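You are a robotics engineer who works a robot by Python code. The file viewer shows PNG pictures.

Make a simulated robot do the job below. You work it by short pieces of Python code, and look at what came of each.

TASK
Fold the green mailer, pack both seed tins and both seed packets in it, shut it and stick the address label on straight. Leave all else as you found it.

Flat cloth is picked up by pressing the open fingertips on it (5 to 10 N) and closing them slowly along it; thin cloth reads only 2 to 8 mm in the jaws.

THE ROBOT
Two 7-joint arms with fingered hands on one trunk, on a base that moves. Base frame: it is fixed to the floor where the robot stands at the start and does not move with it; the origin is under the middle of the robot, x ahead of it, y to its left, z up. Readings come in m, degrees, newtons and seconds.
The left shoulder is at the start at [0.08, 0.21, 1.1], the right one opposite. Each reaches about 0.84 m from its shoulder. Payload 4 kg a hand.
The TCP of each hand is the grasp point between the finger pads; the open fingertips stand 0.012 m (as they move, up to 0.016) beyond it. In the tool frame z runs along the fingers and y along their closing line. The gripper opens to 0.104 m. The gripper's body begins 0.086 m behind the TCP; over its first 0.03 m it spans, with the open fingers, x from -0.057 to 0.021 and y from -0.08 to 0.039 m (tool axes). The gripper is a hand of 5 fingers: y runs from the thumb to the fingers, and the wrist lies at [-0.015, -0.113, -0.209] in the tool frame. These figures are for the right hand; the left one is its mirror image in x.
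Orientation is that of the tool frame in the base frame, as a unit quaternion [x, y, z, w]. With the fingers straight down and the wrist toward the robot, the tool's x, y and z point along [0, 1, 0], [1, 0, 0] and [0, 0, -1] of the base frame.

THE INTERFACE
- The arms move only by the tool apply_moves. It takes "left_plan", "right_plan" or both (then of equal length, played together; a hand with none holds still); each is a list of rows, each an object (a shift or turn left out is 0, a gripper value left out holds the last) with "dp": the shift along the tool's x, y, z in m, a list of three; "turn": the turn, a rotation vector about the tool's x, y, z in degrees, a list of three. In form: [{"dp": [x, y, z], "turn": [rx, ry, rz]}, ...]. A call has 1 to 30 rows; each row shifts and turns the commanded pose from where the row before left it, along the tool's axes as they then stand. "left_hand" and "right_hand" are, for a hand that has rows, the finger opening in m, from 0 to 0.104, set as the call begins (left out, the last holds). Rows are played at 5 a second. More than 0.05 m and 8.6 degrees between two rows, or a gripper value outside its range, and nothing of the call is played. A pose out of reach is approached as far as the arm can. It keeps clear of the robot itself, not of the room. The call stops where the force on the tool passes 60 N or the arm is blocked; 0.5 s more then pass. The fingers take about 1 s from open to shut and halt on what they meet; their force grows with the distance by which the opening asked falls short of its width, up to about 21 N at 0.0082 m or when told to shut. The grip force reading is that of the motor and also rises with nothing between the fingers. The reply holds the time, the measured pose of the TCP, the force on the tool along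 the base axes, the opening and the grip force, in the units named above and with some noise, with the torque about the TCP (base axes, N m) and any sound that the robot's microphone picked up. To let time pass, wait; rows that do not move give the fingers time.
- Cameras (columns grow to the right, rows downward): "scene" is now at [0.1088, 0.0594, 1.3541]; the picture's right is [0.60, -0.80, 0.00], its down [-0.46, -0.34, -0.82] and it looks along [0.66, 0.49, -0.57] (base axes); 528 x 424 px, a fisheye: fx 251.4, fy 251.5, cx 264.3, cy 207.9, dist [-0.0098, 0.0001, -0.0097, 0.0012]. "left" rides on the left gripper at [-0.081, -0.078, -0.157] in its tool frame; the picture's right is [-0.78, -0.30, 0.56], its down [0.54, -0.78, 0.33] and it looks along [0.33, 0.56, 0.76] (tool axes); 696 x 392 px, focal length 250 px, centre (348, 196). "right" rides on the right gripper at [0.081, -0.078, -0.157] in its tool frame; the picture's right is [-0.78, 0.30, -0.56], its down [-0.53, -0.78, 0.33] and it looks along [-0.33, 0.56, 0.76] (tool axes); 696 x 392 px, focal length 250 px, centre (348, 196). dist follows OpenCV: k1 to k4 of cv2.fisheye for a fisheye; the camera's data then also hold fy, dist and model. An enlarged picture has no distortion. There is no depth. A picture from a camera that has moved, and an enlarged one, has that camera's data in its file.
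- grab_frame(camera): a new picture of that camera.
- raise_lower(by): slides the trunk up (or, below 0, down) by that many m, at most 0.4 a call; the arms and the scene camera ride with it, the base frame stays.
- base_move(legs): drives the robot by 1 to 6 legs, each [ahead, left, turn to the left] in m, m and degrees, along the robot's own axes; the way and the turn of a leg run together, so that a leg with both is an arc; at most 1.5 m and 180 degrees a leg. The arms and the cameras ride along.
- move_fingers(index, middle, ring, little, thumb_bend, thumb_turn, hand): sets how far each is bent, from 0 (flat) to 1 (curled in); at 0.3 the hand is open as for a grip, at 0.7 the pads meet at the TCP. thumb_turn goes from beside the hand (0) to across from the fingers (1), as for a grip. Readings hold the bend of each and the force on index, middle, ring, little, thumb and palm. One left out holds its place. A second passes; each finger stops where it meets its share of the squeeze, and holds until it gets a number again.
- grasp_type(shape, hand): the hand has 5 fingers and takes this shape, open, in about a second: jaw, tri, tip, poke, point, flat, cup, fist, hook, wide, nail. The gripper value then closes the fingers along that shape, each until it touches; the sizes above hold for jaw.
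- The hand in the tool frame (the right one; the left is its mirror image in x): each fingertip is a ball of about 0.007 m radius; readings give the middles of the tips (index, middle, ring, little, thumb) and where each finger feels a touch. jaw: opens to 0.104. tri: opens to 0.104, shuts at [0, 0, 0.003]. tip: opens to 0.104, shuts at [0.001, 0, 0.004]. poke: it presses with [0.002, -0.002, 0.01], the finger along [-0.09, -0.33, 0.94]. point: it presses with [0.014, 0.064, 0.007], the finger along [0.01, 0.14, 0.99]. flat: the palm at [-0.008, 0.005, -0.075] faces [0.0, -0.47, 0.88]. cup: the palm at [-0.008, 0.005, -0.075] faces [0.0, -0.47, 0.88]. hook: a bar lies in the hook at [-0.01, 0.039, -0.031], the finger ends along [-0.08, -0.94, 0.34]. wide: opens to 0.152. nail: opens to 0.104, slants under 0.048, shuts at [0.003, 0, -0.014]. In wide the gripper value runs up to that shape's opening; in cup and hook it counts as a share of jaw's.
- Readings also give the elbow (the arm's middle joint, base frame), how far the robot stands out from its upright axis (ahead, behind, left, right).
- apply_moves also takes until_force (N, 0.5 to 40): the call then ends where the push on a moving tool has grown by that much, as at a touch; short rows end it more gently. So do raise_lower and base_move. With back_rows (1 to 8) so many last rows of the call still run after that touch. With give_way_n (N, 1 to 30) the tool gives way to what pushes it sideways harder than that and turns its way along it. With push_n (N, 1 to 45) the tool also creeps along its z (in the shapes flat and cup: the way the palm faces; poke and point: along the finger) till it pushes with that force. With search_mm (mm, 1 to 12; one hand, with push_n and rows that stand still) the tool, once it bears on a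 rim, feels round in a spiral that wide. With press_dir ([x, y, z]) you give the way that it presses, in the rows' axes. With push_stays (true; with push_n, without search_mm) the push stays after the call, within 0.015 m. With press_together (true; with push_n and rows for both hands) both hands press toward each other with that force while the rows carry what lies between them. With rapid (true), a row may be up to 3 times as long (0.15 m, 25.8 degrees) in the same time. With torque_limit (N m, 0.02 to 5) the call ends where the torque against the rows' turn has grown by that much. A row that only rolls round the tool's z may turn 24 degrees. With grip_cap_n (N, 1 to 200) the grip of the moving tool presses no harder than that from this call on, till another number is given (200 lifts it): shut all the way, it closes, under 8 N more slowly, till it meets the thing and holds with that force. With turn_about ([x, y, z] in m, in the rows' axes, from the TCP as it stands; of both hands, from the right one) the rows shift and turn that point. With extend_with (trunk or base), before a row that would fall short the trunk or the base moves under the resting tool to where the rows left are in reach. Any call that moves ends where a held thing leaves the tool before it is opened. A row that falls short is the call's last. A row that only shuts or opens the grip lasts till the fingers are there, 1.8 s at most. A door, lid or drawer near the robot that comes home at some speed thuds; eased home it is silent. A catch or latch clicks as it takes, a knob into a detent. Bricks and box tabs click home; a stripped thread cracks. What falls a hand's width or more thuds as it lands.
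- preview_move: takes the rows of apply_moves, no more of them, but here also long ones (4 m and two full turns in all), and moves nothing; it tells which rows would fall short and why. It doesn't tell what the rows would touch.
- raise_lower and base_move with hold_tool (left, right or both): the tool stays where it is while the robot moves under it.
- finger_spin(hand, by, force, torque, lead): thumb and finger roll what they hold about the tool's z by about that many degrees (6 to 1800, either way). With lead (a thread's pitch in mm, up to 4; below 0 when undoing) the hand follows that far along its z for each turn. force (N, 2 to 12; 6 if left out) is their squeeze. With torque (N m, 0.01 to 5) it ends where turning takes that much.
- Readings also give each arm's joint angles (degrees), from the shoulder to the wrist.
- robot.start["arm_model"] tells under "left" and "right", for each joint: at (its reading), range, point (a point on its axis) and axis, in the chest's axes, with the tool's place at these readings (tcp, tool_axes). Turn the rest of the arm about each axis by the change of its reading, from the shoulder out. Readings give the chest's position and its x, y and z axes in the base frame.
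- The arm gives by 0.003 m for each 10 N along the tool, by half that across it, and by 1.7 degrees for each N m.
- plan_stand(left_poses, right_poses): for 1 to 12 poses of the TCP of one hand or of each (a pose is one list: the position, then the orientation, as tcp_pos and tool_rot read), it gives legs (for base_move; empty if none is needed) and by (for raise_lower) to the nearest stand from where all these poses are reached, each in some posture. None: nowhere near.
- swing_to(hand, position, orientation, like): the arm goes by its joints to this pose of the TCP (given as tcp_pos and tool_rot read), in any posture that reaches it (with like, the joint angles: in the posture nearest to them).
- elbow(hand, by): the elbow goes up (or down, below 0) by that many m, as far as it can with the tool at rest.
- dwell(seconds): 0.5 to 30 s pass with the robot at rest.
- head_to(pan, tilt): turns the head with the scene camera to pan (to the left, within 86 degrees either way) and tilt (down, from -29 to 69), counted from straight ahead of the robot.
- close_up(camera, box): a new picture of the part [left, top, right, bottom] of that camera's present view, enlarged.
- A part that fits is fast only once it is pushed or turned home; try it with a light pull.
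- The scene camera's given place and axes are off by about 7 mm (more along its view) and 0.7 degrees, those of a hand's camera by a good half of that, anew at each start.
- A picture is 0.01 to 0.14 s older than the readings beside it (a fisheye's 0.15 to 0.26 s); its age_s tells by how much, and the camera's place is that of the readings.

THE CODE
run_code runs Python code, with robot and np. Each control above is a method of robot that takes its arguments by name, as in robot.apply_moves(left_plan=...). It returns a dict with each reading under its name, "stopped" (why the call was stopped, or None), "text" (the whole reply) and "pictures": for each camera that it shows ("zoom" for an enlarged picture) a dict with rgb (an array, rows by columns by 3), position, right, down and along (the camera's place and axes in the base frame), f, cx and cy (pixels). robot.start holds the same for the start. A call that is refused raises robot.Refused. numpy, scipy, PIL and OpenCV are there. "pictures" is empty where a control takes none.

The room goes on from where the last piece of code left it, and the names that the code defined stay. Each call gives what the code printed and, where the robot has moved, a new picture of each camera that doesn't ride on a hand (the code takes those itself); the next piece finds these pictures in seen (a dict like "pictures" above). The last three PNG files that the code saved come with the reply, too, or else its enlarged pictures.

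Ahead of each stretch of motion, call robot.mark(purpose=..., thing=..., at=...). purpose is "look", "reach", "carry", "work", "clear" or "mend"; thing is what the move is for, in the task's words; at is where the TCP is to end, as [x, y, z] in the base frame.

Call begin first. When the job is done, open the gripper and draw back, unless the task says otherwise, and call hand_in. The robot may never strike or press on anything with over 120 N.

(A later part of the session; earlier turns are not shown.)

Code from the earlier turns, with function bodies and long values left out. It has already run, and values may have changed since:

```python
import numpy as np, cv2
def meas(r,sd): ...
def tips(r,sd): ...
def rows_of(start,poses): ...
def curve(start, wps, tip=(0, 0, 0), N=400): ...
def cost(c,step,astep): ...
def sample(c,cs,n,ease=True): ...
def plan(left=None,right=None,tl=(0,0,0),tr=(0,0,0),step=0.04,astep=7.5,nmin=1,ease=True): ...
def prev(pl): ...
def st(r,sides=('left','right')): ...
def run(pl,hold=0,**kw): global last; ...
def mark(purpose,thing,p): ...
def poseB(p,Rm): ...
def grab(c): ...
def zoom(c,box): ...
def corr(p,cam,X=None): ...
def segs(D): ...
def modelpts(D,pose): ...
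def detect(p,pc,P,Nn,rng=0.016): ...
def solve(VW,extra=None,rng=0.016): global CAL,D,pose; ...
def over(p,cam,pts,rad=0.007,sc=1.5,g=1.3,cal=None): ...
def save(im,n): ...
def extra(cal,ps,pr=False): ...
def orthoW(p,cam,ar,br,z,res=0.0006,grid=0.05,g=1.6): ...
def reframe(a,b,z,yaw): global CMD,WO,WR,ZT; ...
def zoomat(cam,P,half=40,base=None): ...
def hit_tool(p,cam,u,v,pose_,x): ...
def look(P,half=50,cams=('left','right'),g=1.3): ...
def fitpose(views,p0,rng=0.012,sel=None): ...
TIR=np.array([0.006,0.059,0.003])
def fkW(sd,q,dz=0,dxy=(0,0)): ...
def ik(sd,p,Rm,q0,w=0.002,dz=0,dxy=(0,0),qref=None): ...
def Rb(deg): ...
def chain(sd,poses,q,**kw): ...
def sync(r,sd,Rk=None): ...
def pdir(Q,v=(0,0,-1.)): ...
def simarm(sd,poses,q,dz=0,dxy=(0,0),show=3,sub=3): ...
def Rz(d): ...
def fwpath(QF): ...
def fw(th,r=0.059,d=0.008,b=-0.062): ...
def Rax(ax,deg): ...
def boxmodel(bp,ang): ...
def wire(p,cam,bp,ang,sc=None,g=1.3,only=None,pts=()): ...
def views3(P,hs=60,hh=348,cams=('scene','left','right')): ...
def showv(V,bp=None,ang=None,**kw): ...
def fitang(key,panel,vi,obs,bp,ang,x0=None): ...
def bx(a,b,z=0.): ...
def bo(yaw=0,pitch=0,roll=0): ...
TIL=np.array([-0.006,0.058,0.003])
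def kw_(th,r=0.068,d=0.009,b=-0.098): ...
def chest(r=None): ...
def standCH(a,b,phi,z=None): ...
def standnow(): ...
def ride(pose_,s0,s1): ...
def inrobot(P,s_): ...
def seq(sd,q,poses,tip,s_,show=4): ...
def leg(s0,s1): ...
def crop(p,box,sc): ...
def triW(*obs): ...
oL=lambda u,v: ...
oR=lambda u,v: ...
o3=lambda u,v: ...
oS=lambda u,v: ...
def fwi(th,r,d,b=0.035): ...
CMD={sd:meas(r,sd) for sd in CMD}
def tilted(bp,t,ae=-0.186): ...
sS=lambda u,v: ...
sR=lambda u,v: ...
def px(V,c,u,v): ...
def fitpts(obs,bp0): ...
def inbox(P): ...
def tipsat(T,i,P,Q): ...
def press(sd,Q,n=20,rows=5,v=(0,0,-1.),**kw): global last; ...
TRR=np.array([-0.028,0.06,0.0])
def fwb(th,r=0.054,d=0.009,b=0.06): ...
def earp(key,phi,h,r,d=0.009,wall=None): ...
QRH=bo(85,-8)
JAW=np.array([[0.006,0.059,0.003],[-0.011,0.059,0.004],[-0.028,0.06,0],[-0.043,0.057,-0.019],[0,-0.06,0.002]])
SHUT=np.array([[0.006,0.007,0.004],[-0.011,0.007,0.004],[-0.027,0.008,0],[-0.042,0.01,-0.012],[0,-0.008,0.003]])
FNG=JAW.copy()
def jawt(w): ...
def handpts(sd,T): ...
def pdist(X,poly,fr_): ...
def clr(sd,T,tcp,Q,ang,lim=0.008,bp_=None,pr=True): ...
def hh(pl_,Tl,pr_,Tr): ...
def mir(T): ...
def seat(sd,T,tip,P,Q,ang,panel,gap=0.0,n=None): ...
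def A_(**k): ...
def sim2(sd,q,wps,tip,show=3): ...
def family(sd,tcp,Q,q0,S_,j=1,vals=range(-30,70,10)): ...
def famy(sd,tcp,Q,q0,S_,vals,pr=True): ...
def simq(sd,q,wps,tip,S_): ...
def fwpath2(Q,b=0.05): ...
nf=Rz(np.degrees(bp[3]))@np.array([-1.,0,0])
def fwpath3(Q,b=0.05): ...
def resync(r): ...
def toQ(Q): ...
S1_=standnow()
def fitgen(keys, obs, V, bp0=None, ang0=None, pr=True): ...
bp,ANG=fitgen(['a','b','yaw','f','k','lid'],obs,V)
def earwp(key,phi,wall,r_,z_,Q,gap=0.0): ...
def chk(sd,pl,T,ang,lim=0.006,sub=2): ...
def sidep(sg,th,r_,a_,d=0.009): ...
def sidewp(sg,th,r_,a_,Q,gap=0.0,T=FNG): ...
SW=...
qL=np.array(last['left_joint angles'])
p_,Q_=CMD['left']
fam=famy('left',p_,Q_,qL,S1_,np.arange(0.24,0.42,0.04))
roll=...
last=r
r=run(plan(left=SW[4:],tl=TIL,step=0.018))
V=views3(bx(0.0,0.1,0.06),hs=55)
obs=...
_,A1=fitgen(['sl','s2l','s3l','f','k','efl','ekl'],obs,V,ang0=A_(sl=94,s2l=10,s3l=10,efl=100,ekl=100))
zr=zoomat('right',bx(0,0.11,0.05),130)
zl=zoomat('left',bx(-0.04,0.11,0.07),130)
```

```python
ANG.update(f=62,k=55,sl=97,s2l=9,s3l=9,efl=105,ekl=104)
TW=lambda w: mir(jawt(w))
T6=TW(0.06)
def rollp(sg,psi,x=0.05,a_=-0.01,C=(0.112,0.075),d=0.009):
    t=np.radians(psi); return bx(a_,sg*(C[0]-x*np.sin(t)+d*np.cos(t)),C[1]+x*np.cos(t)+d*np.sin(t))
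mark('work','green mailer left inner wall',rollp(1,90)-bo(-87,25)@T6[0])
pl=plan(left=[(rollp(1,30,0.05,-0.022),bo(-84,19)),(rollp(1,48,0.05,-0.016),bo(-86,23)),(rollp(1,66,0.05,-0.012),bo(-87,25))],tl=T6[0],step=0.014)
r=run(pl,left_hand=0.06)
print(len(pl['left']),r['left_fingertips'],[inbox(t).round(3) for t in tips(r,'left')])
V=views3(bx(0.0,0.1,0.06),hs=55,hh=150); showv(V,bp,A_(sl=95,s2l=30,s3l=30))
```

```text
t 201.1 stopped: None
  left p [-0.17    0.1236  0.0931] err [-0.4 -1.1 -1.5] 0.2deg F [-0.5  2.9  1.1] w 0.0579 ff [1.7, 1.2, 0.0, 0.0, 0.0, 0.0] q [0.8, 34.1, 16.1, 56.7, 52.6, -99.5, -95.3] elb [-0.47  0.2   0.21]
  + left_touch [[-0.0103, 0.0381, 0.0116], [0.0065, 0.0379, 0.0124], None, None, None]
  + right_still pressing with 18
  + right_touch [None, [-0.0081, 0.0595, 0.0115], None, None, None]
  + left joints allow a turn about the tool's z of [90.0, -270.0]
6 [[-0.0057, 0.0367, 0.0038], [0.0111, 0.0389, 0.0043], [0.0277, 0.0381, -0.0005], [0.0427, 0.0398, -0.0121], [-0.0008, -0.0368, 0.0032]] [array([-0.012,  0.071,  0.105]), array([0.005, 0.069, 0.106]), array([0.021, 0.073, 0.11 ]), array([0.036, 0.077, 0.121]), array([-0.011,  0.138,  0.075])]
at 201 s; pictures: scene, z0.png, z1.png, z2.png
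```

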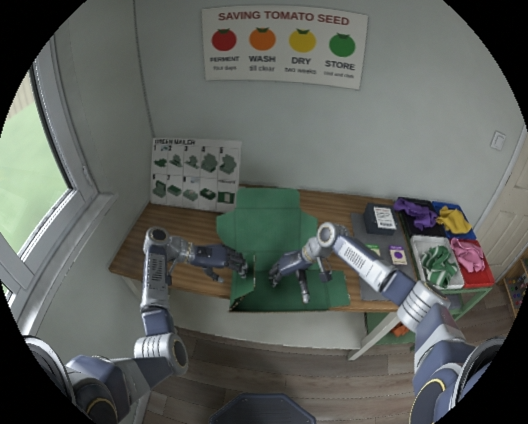

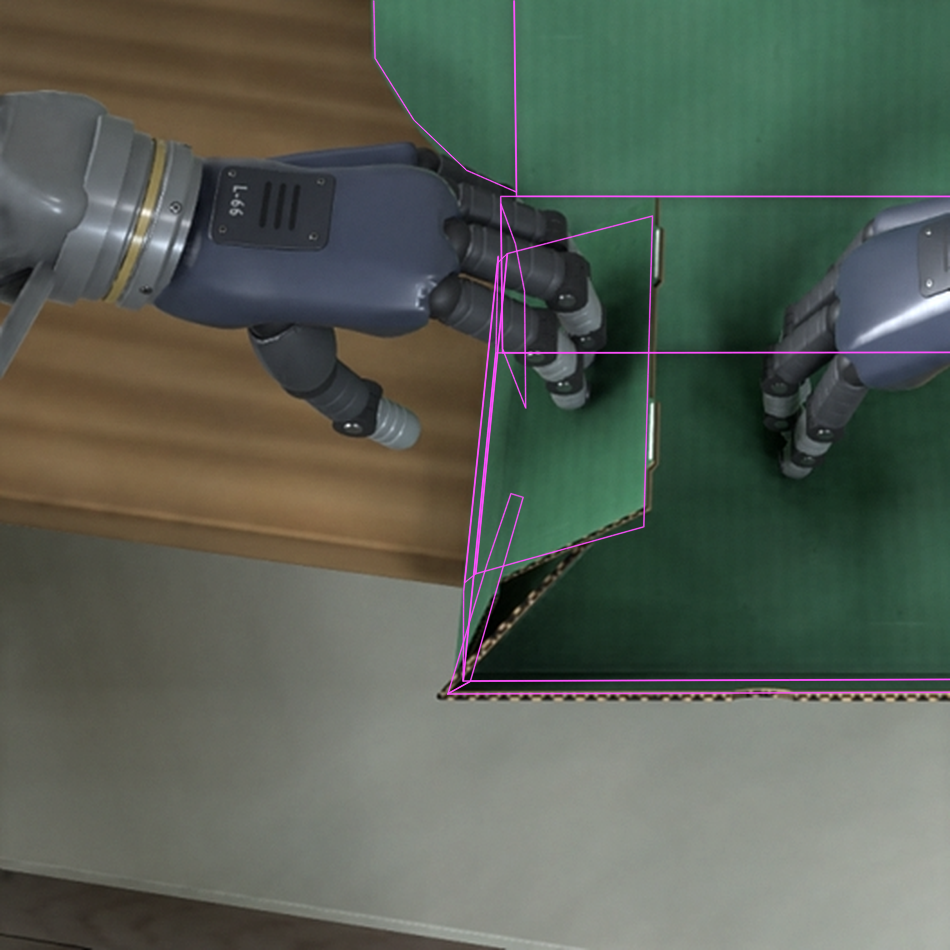

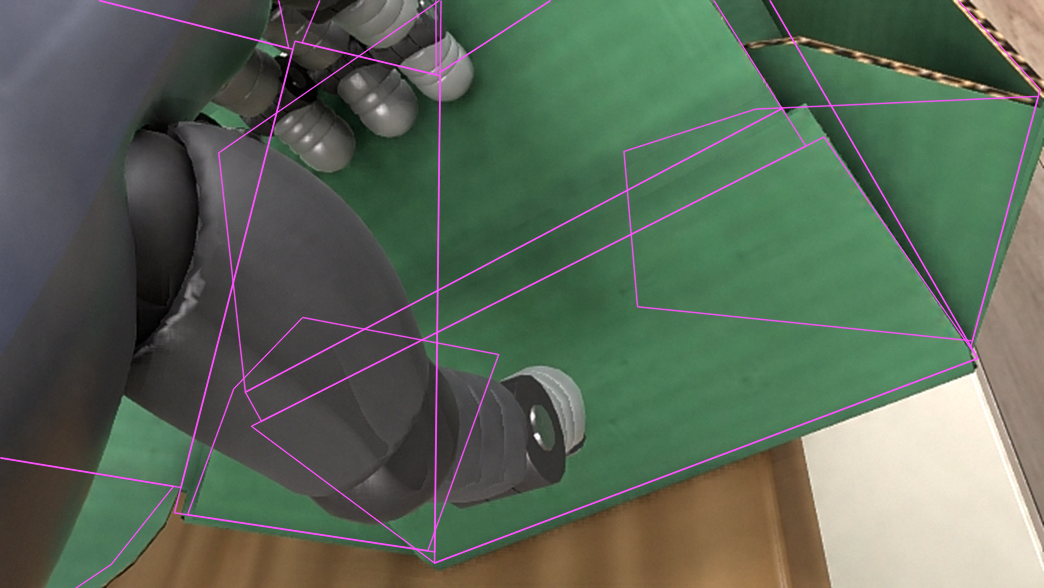

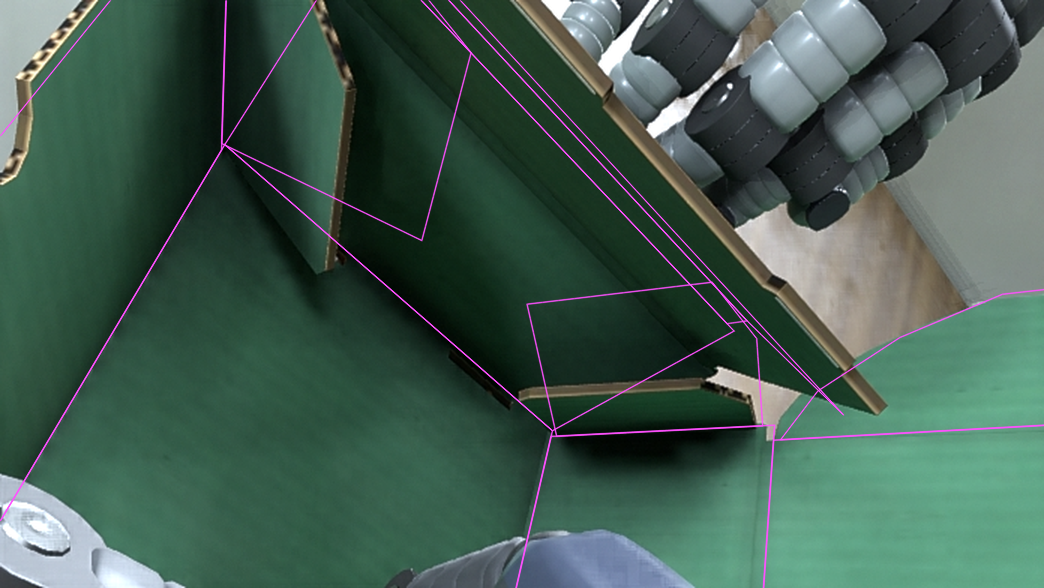

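```python
obs=[(('s3l',1),'scene',650,510),(('s3l',2),'scene',658,200),(('s3l',0),'scene',503,580),(('front',2),'scene',440,696),(('s3l',2),'right',882,410),(('efl',1),'right',330,272),(('efl',2),'right',350,88),(('ekl',1),'right',520,397),(('ekl',2),'right',705,385),(('ekl',3),'right',752,400),(('efl',3),'left',797,41),(('sl',1),'left',806,106),(('front',2),'left',1042,104),(('back',2),'right',775,432)]
def fitside(keys,obs,V,ang0,sd='l'):
    return fitgen(keys,obs,V,ang0=ang0)
_,A1=fitgen(['sl','s2l','s3l','f','k','efl','ekl'],obs,V,ang0=A_(sl=106,s2l=20,s3l=20,efl=128,ekl=128))
showv(V,bp,A1)
M=boxmodel(bp,A1)[0]
for k in ('sl','s3l','efl','ekl'): print(k,[inbox(p).round(3) for p in M[k]])
```

```text
{'sl': 103.3, 's2l': 16.8, 's3l': 24.9, 'f': 60.1, 'k': 54.0, 'efl': 135.6, 'ekl': 127.5} res [1.1, 0.9, 1.0, 1.7, 0.9, 3.6, 1.4, 0.3, 0.4, 0.6, 1.5, 0.5, 3.3, 1.5]
sl [array([-0.074,  0.117,  0.001]), array([-0.074,  0.1  ,  0.072]), array([0.075, 0.1  , 0.072]), array([0.075, 0.117, 0.001])]
s3l [array([-0.071,  0.096,  0.078]), array([-0.068,  0.041,  0.117]), array([0.068, 0.041, 0.117]), array([0.071, 0.096, 0.078])]
efl [array([-0.075,  0.114,  0.003]), array([-0.033,  0.064,  0.029]), array([-0.058,  0.064,  0.072]), array([-0.08 ,  0.082,  0.074]), array([-0.109,  0.114,  0.061])]
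ekl [array([0.076, 0.114, 0.003]), array([0.031, 0.071, 0.037]), array([0.061, 0.071, 0.077]), array([0.084, 0.087, 0.075]), array([0.115, 0.114, 0.057])]
at 201 s; pictures: z0.png, z1.png, z2.png
```

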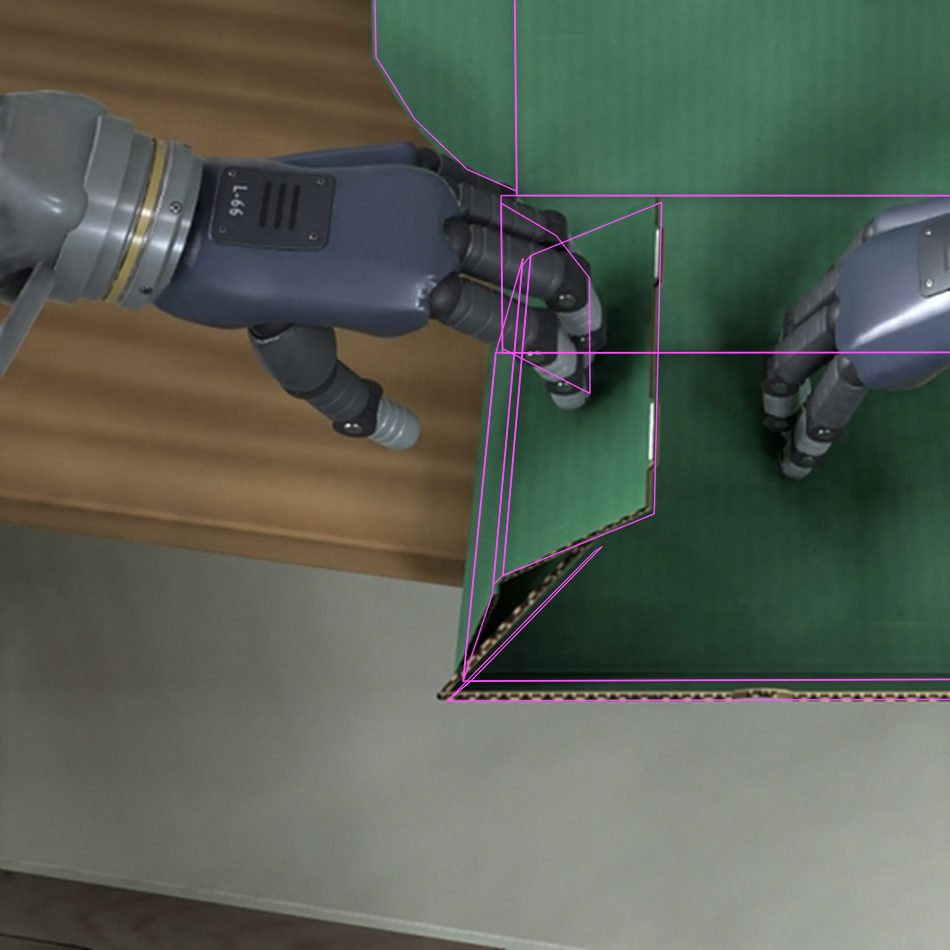

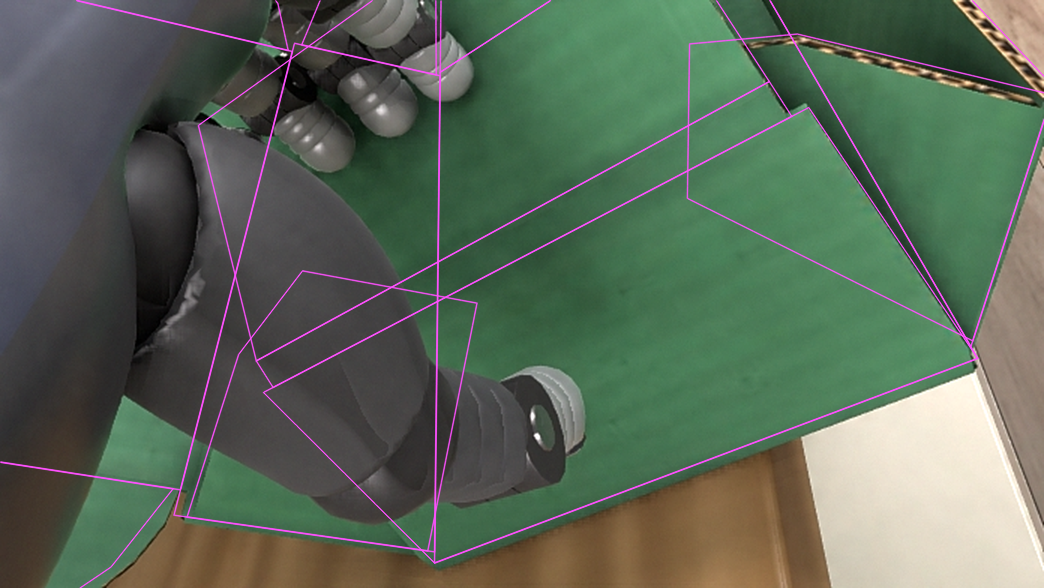

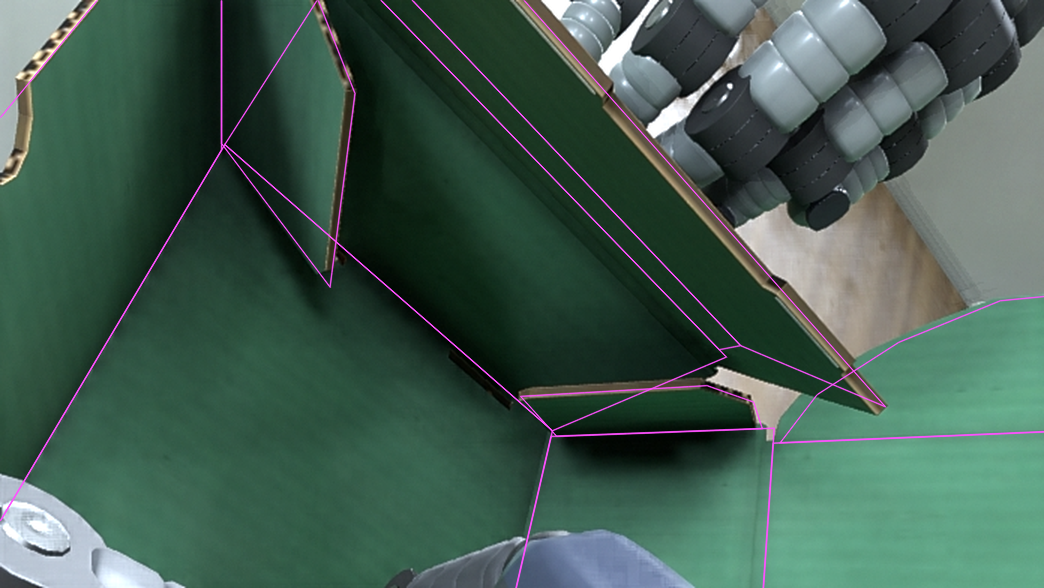

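```python
ANG=A1
def jawT(w):
    T=SHUT+(JAW-SHUT)*(w/0.104); T[:,2]+=0.003*(w/0.104)*(1-w/0.104)*4*0.25; return T
qL=np.array(last['left_joint angles']); qR=np.array(last['right_joint angles'])
z0=last['chest position'][2]
for dz in (-0.06,-0.10):
    p_l=meas(last,'left'); p_r=meas(last,'right'); ql,qr=qL,qR
    for f in (0.33,0.66,1):
        CH=standCH(*S1_,z=z0+dz*f); ql=simarm('left',[p_l],ql,show=0); qr=simarm('right',[p_r],qr,show=0)
    print(dz,ql.round(0),qr.round(0))
    q,t=simq('left',ql,[(bx(-0.008,0.111,0.083),bo(-88,45))],mir(jawT(0.006))[0],S1_); print(' L press',t)
    q,t=simq('right',qr,[(bx(0.012,-0.1,0.07),bo(80,5)),(bx(0.05,-0.2,0.09),bo(76,20)),(bx(0.15,-0.17,0.08),bo(76,25)),(bx(0.15,-0.09,0.075),bo(76,25)),(bx(0.083,-0.09,0.1),bo(80,25))],TIR,S1_); print(' R lid',t)
    q,t=simq('right',q,[(bx(0.11,-0.18,0.1),bo(76,22)),(bx(-0.05,-0.12,0.1),bo(65,10)),(bx(-0.135,-0.05,0.08),bo(60,8)),(bx(-0.135,-0.05,0.04),bo(60,8)),(bx(-0.095,-0.05,0.05),bo(60,8))],TRR,S1_); print(' R front',t)
    q,t=simq('right',q,[(bx(-0.1,-0.03,0.1),bo(65,8)),(bx(-0.015,0.06,0.1),bo(85,5)),(bx(-0.015,0.1,0.022),bo(88,5))],TIR,S1_); print(' R roll',t)
CH=None
```

```text
-0.06 [  -0.   36.   16.   65.   54. -105.  -86.] [ 28.  59. -77.  59.  85. -68. -64.]
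 L press ey0.21 err0.000 q4min44 marg7 q[   6.   39.   23.   44.   65. -108. -102.]
 R lid ey0.27 err0.175 q4min2 marg21 q[ 30.  60. -57.  33. 111. -79. -95.]
 R front ey0.35 err0.000 q4min31 marg4 q[  92.   27. -106.  112.   55.  -67.  -41.]
 R roll ey0.30 err0.000 q4min60 marg22 q[ 17.  51. -67.  60.  82. -63. -62.]
-0.1 [  -0.   39.   17.   69.   55. -109.  -81.] [ 29.  62. -76.  63.  86. -72. -60.]
 L press ey0.20 err0.000 q4min52 marg5 q[   4.   39.   24.   52.   66. -110.  -94.]
 R lid ey0.28 err0.132 q4min2 marg21 q[ 33.  62. -57.  40. 110. -80. -89.]
 R front ey0.37 err0.000 q4min37 marg12 q[ 83.  32. -98. 117.  57. -70. -33.]
 R roll ey0.31 err0.000 q4min65 marg30 q[ 19.  55. -68.  65.  83. -66. -57.]
at 201 s; pictures: none, as the robot has not moved
```

```python
def lidp(th,r_=0.262,d=0.011,b=-0.05):
    t=np.radians(th); return bx(0.0745+r_*np.cos(t)+d*np.sin(t),b,0.001+r_*np.sin(t)-d*np.cos(t))
for pt in (45,38):
    q,t=simq('left',qL,[(bx(-0.008,0.111,0.083),bo(-88,pt))],mir(jawT(0.006))[0],S1_); print(' L press',pt,t)
QLID=bo(20,-5)
def lidwp(th,Q,gap=0.0,dz=0.022,b=-0.06):
    a=A_(k=th,lid=1); e=boxmodel(bp,a)[0]['tuck'][2]; e=inbox(e)
    P=seat('right',FNG,TIR,bx(e[0]+0.01,b,e[2]-dz),Q,a,'tuck',gap,n=-nf); return (P,Q)
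LP=[lidwp(54,QLID,0.008)]+[lidwp(t,QLID) for t in (66,78,90,98)]
print([inbox(P).round(3) for P,_ in LP])
up=[(bx(0.02,-0.035,0.07),bo(70,-8)),(bx(0.11,-0.06,0.2),bo(40,-6)),(bx(0.215,-0.06,0.26),QLID),(LP[0][0]+[0,0,0.04],QLID),LP[0]]
q,t=simq('right',qR,up,TIR,S1_); print(' R up',t)
q,t=simq('right',q,LP[1:],TIR,S1_); print(' R pull',t)
q,t=simq('right',q,[LP[2],(LP[2][0]+[0,0,0.04],QLID),(bx(0.0,-0.05,0.27),bo(35,0)),(bx(-0.12,-0.03,0.12),bo(55,8)),(bx(-0.135,-0.02,0.045),bo(55,8)),(bx(-0.095,-0.02,0.05),bo(55,8))],TRR,S1_); print(' R front',t)
q,t=simq('right',q,[(bx(-0.1,-0.01,0.1),bo(65,8)),(bx(-0.015,0.06,0.1),bo(85,5)),(bx(-0.015,0.1,0.022),bo(88,5))],TIR,S1_); print(' R roll',t)
```

```text
L press 45 ey0.21 err0.000 q4min28 marg12 q[  10.   42.   21.   28.   61. -103. -115.]
 L press 38 ey0.21 err0.000 q4min38 marg13 q[   7.   39.   19.   38.   58. -102. -109.]
[array([ 0.256, -0.06 ,  0.209]), array([ 0.197, -0.06 ,  0.238]), array([ 0.14 , -0.06 ,  0.255]), array([ 0.082, -0.06 ,  0.261]), array([ 0.043, -0.06 ,  0.258])]
 R up ey0.26 err0.000 q4min27 marg40 q[  6.  81. -68.  27.  67. -60.  -2.]
 R pull ey0.28 err0.000 q4min37 marg34 q[ 37.  75. -74.  98.  57. -81.  36.]
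 R front ey0.35 err0.000 q4min75 marg17 q[  72.   47. -123.  105.   44.  -33.   -7.]
 R roll ey0.30 err0.000 q4min50 marg27 q[ 15.  58. -90.  50. 108. -48. -73.]
at 201 s; pictures: none, as the robot has not moved
```

```python
TJ=lambda w: mir(jawT(w))
pl=plan(left=[(bx(-0.009,0.064,0.088),bo(-88,29))],tl=TJ(0.06)[0],step=0.006,ease=False)
r=run(pl,until_force=6)
print(len(pl['left']),[inbox(t).round(3) for t in tips(r,'left')])
V=views3(bx(0.0,0.09,0.06),hs=55,hh=170); showv(V,bp,A_(sl=98,s2l=38,s3l=44))
```

```text
t 202.9 stopped: None
  left p [-0.1638  0.1165  0.0735] err [ 0.9 -0.5 -0.2] 0.4deg F [-1.8  0.3  4.1] w 0.0606 ff [0.0, 4.2, 0.0, 0.0, 0.0, 0.1] q [1.5, 35.5, 16.9, 48.1, 55.1, -97.6, -101.8] elb [-0.46  0.2   0.22]
  + left_touch [None, [0.0068, 0.0378, 0.0118], None, None, None]
  + right_still pressing with 18
  + right_touch [None, [-0.0078, 0.0624, 0.0102], None, None, None]
  + left joints allow a turn about the tool's z of [70.0, -270.0]
4 [array([-0.008,  0.064,  0.089]), array([0.009, 0.062, 0.089]), array([0.025, 0.066, 0.093]), array([0.04 , 0.071, 0.104]), array([-0.004,  0.13 ,  0.052])]
at 203 s; pictures: scene, z0.png, z1.png, z2.png
```

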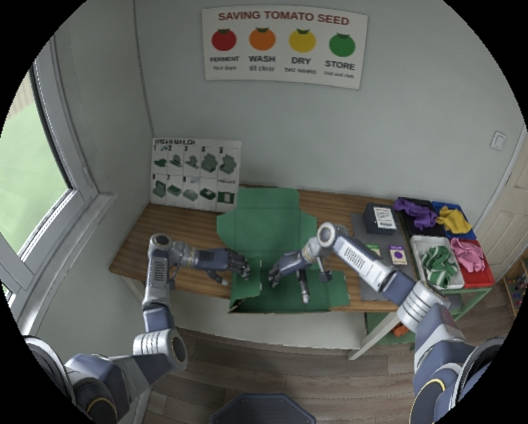

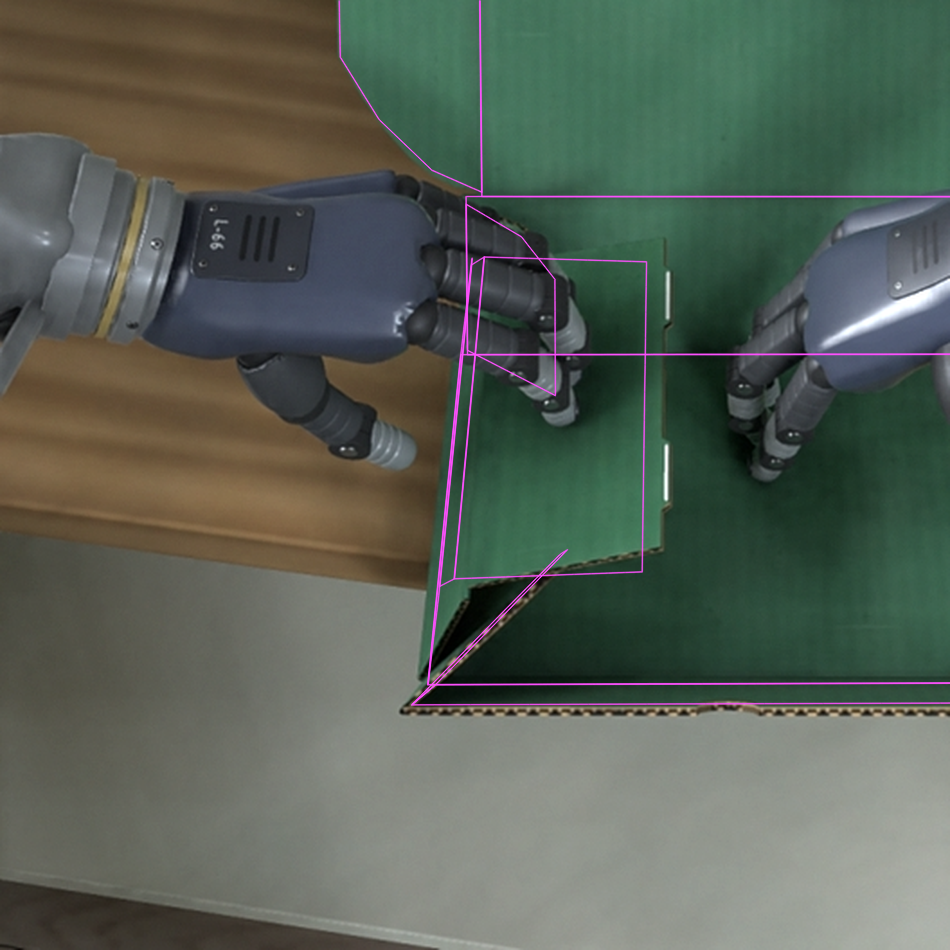

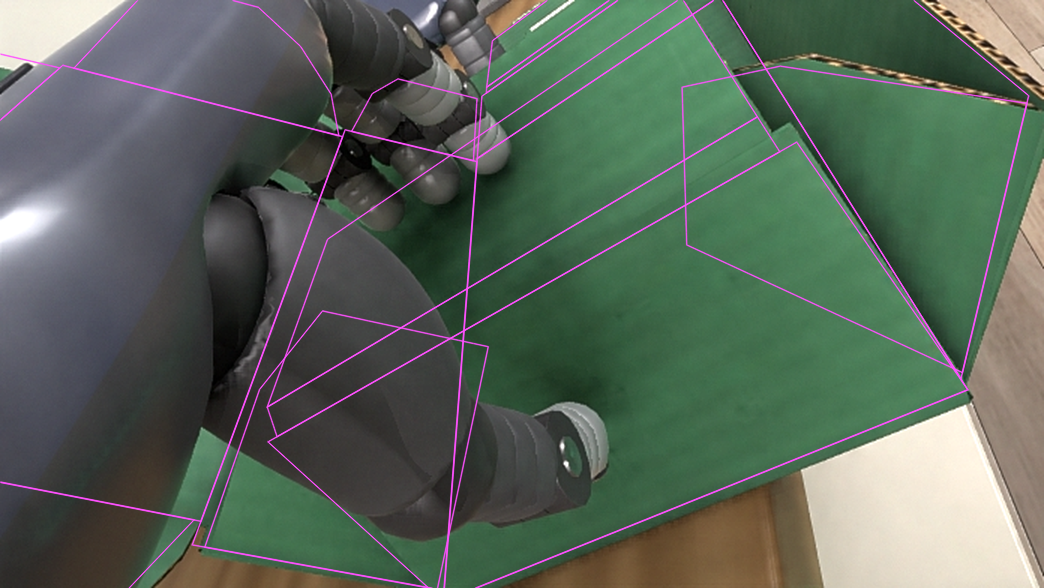

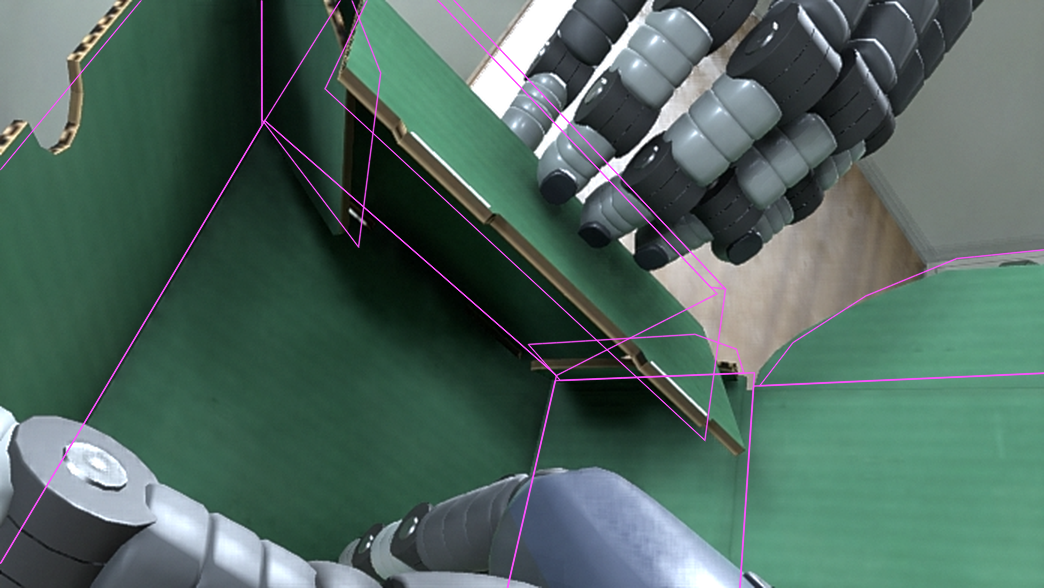

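```python
obs=[(('s3l',1),'scene',663,549),(('s3l',2),'scene',666,238),(('s3l',0),'scene',478,586),(('front',2),'scene',402,712),(('s3l',2),'right',741,451),(('s3l',1),'right',341,72),(('efl',1),'right',343,236),(('ekl',1),'right',533,366),(('ekl',3),'right',738,368),(('efl',3),'left',813,57),(('sl',1),'left',793,126),(('front',2),'left',1046,108),(('back',2),'right',753,380),(('s3l',3),'right',703,328),(('sl',0),'left',971,400)]
_,A1=fitgen(['sl','s2l','s3l','f','k','efl','ekl'],obs,V,ang0=A_(sl=106,s2l=30,s3l=30,efl=138,ekl=138))
showv(V,bp,A1)
M=boxmodel(bp,A1)[0]
for k in ('sl','s3l','efl','ekl'): print(k,[inbox(p).round(3) for p in M[k]])
```

```text
{'sl': 105.4, 's2l': 72.4, 's3l': -13.3, 'f': 56.8, 'k': 51.5, 'efl': 139.6, 'ekl': 133.1} res [1.6, 1.7, 1.9, 2.1, 1.0, 0.6, 1.8, 0.2, 0.4, 1.8, 1.3, 2.8, 0.5, 1.4, 2.2]
sl [array([-0.074,  0.117,  0.001]), array([-0.074,  0.098,  0.071]), array([0.074, 0.098, 0.071]), array([0.074, 0.117, 0.001])]
s3l [array([-0.071,  0.09 ,  0.071]), array([-0.068,  0.024,  0.089]), array([0.068, 0.024, 0.089]), array([0.071, 0.09 , 0.071])]
efl [array([-0.076,  0.114,  0.003]), array([-0.038,  0.06 ,  0.029]), array([-0.065,  0.06 ,  0.071]), array([-0.086,  0.08 ,  0.072]), array([-0.112,  0.114,  0.059])]
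ekl [array([0.076, 0.114, 0.003]), array([0.036, 0.066, 0.036]), array([0.067, 0.066, 0.075]), array([0.089, 0.083, 0.073]), array([0.117, 0.114, 0.056])]
at 203 s; pictures: z0.png, z1.png, z2.png
```

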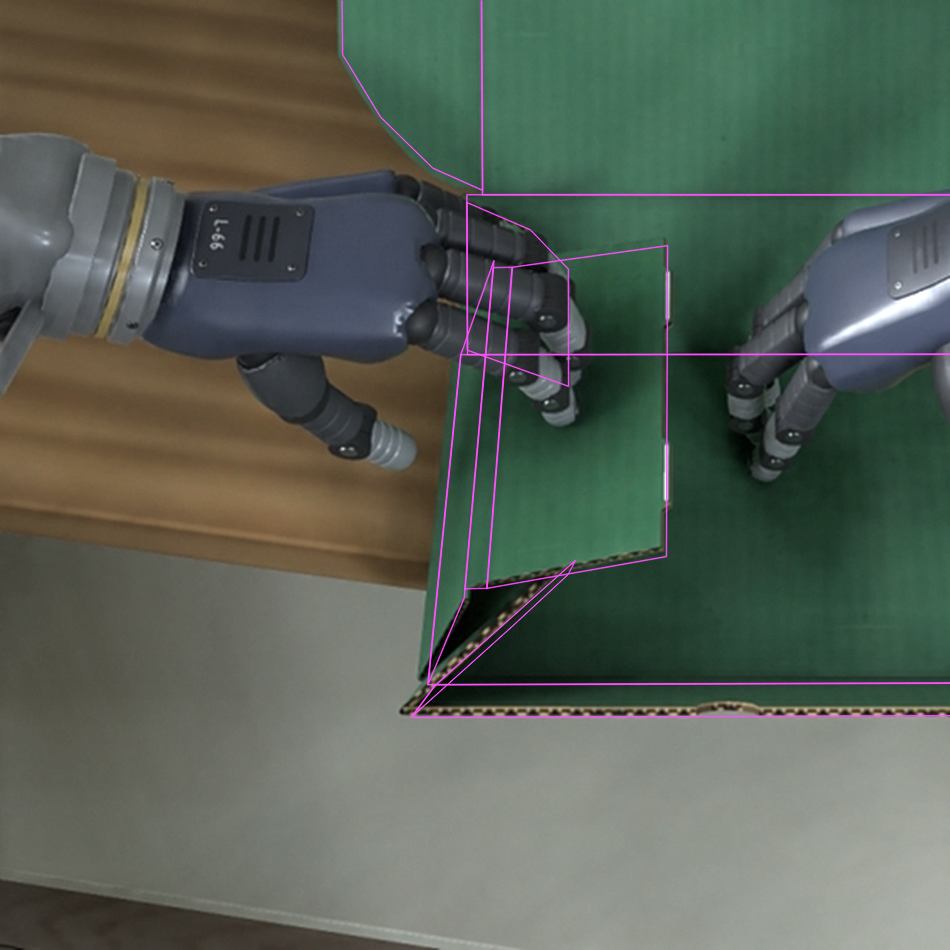

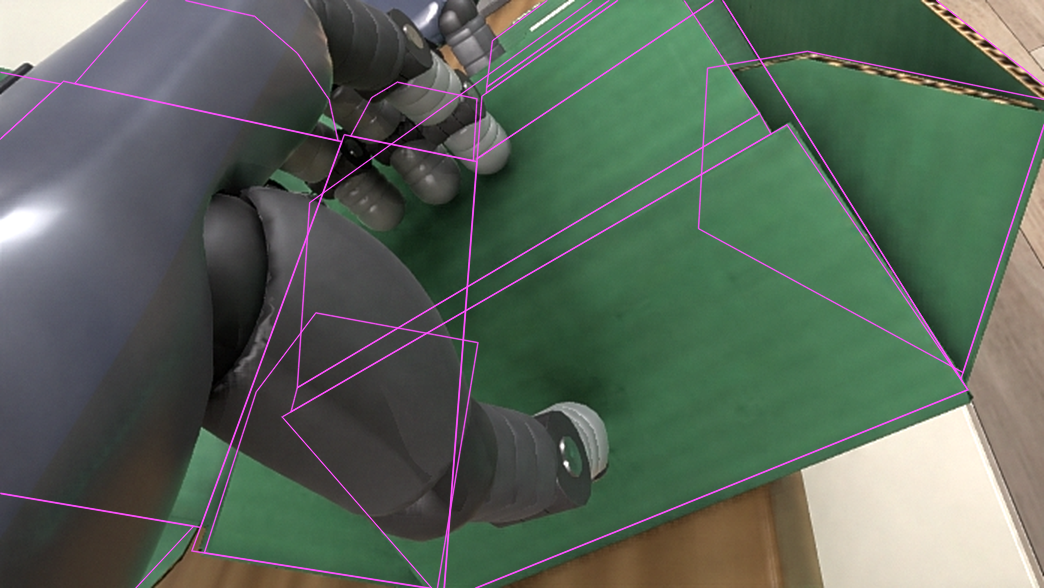

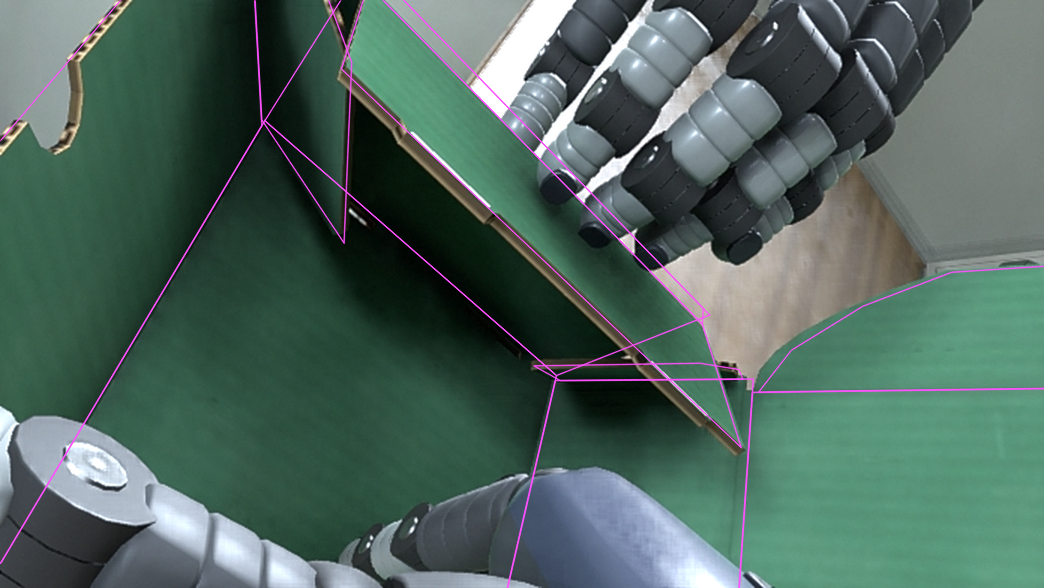

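```python
ANG=A1
pl=plan(left=[(bx(0.009,0.087,0.0885),bo(-88,36))],tl=TJ(0.032)[1],astep=4,ease=False)
r=run(pl,left_hand=0.032)
print(len(pl['left']),[inbox(t).round(3) for t in tips(r,'left')])
V=views3(bx(0.0,0.09,0.06),hs=55,hh=170); showv(V,bp,A_(sl=92,s2l=45,s3l=35,efl=125,ekl=125))
```

```text
t 203.9 stopped: None
  left p [-0.1656  0.1266  0.0774] err [-1.  -0.  -1.3] 0.3deg F [0.6 0.2 3.5] w 0.0341 ff [3.2, 0.2, 0.0, 0.0, 0.1, 0.1] q [4.4, 37.5, 18.9, 41.2, 58.4, -100.0, -106.7] elb [-0.45  0.21  0.22]
  + left_touch [[-0.0104, 0.0256, 0.0118], None, None, None, None]
  + right_still pressing with 18
  + right_touch [None, [-0.0078, 0.06, 0.0121], None, None, None]
  + left joints allow a turn about the tool's z of [50.0, -270.0]
2 [array([-0.009,  0.087,  0.088]), array([0.008, 0.086, 0.089]), array([0.024, 0.089, 0.092]), array([0.04 , 0.096, 0.103]), array([-0.004,  0.127,  0.061])]
at 204 s; pictures: scene, z0.png, z1.png, z2.png
```

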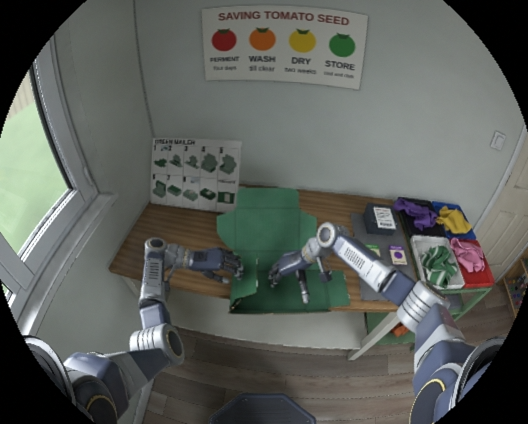

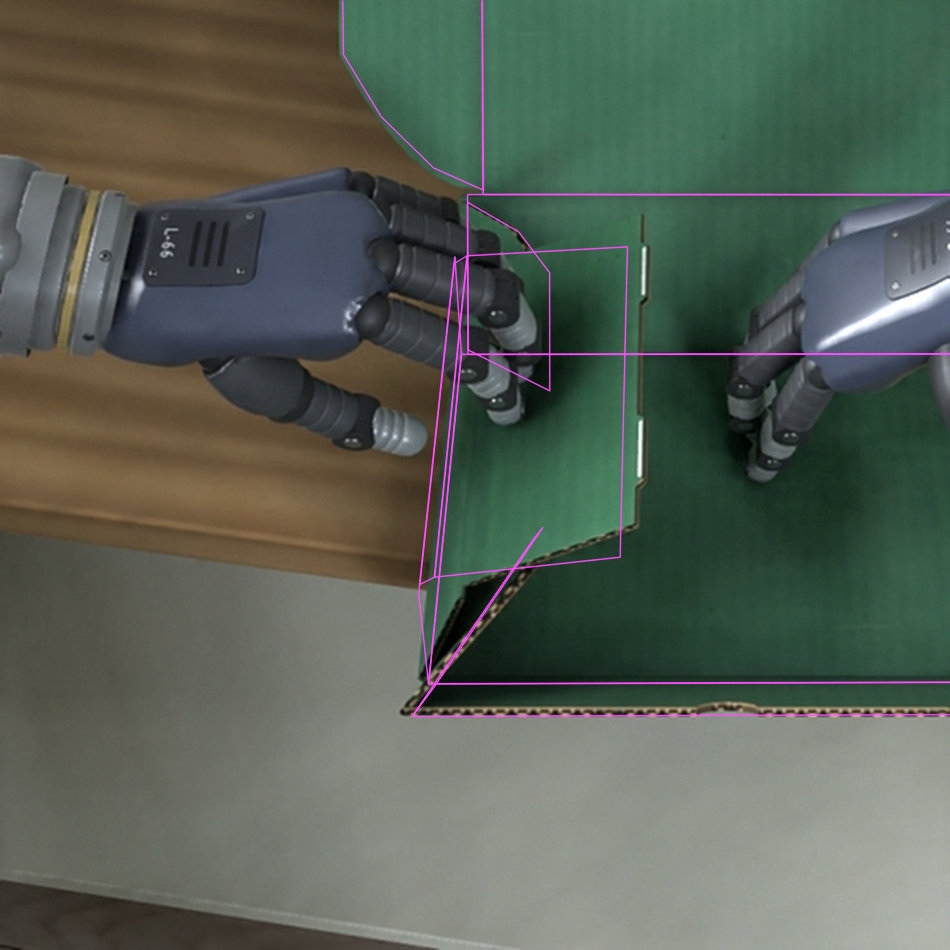

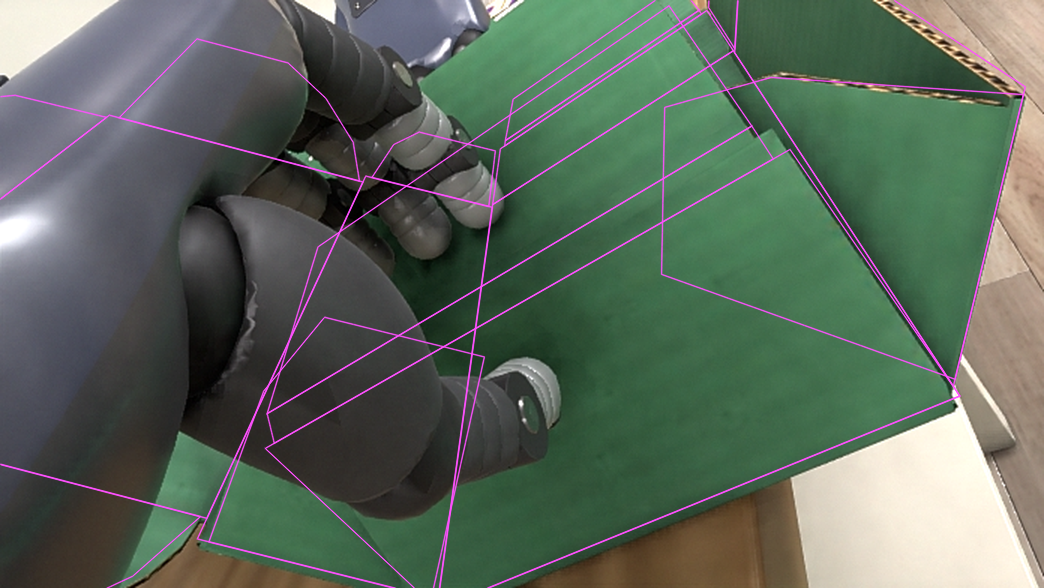

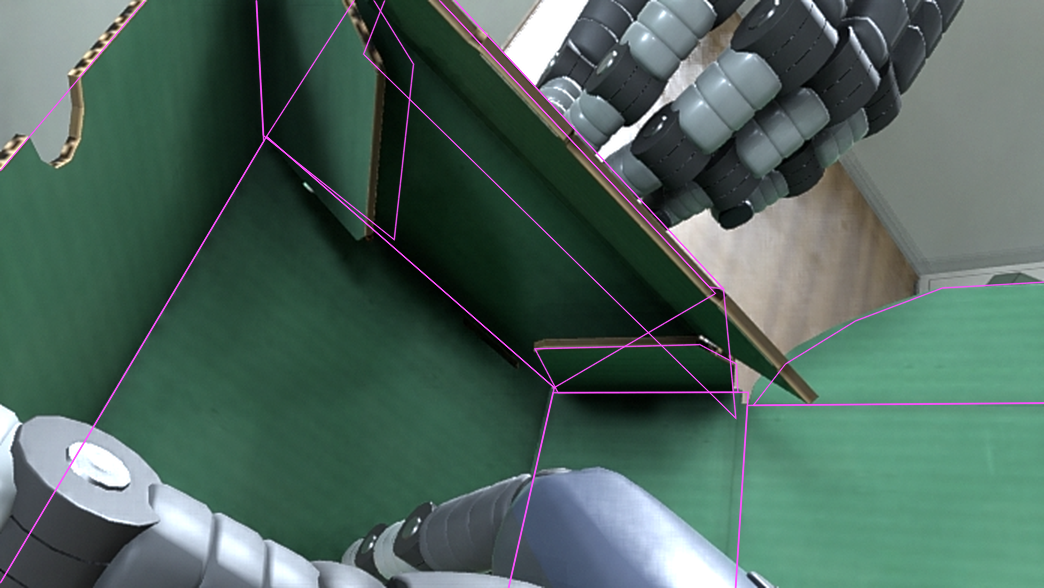

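```python
ANG.update(sl=103,s2l=25,s3l=22,f=57,k=52,efl=130,ekl=125)
QRT=bo(15,-17); TMR=JAW[1]
tgt=bx(-0.014,-0.04,0.0115)
wpR=[(bx(0.02,-0.025,0.05),bo(75,-14)),(bx(0.0,-0.035,0.058),bo(45,-18)),(bx(-0.02,-0.04,0.045),QRT),(tgt,QRT)]
sync(last,'right',QRH)
pl=plan(right=wpR,tr=TMR,step=0.03); chk('right',pl,JAW,ANG,0.015)
print([inbox(tgt+QRT@(t-TMR)).round(3) for t in JAW], min(hh(meas(last,'left'),jawT(0.032),p,JAW)[2] for p in pl['right']))
q,t=simq('right',np.array(last['right_joint angles']),wpR,TMR,S1_); print(t)
for tb in (-0.035,-0.028,-0.02):
    T=JAW.copy(); T[4]=[0,tb,0.004]; print(tb,clr('right',T,tgt-QRT@TMR-[0,0,0.002],QRT,A_(f=90,sl=80),0.015))
```

```text
right 13 rows {'base': ('m7', -6, 'row1'), 'sr': ('t8', 12, 'row1'), 'bench': ('m7', -4, 'row1'), 'front': ('t7', 1, 'row13')}
[array([-0.018, -0.024,  0.012]), array([-0.014, -0.04 ,  0.011]), array([-0.008, -0.056,  0.015]), array([-0.001, -0.07 ,  0.034]), array([-0.126, -0.059,  0.048])] 91
ey0.34 err0.000 q4min56 marg39 q[ 31.  47. -90.  84.  34. -71.  42.]
-0.035 {'base': ('m7', 0), 'bench': ('m7', 2)}
-0.028 {'base': ('m7', 0), 'front': ('t5', 13), 'bench': ('m7', 2)}
-0.02 {'base': ('m7', 0), 'front': ('t8', 6), 'bench': ('m7', 2)}
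at 204 s; pictures: none, as the robot has not moved
```

```python
tgt=bx(-0.017,-0.04,0.0125); wpR[-1]=(tgt,QRT); wpR[2]=(bx(-0.024,-0.04,0.045),QRT)
mark('mend','green mailer front wall and floor',tgt-QRT@TMR)
r=robot.grasp_type(shape='jaw',hand='right'); last=r; sync(r,'right',QRH); st(r,['right'])
r=run(plan(right=wpR,tr=TMR,step=0.03))
print([inbox(t).round(3) for t in tips(r,'right')])
V=views3(bx(0.0,0.04,0.06),hs=65); showv(V,bp,ANG)
```

```text
t 204.8 stopped: None
  right p [-0.1211 -0.0539  0.0184] err [ 0.6 -0.7  9. ] 2.3deg F [ 1.3 -1.3 17.9] w 0.0976 ff [0.1, 17.8, 0.0, 0.0, 0.0, 0.1] q [24.6, 54.4, -77.0, 50.1, 85.0, -63.2, -72.1] elb [-0.34 -0.32  0.3 ]
  + left_touch [[-0.0096, 0.0236, 0.0118], None, None, None, None]
  + right_touch [None, [-0.0083, 0.0608, 0.0112], None, None, None]
t 208.8 stopped: None
  right p [-0.2148 -0.0382  0.0348] err [-2.5 -4.5  1.2] 0.1deg F [-0.7 -0.6  0. ] w 0.0975 ff [0.0, 0.0, 0.0, 0.0, 0.1, 0.0] q [33.1, 46.0, -90.5, 87.4, 32.6, -72.9, 42.3] elb [-0.38 -0.35  0.27]
  + left_touch [None, [0.0124, 0.0411, 0.0006], None, None, None]
  + right joints allow a turn about the tool's z of [130.0, -120.0]
[array([-0.025, -0.028,  0.015]), array([-0.021, -0.044,  0.014]), array([-0.015, -0.06 ,  0.017]), array([-0.01 , -0.074,  0.035]), array([-0.131, -0.062,  0.051])]
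at 210 s; pictures: scene, z0.png, z1.png, z2.png
```

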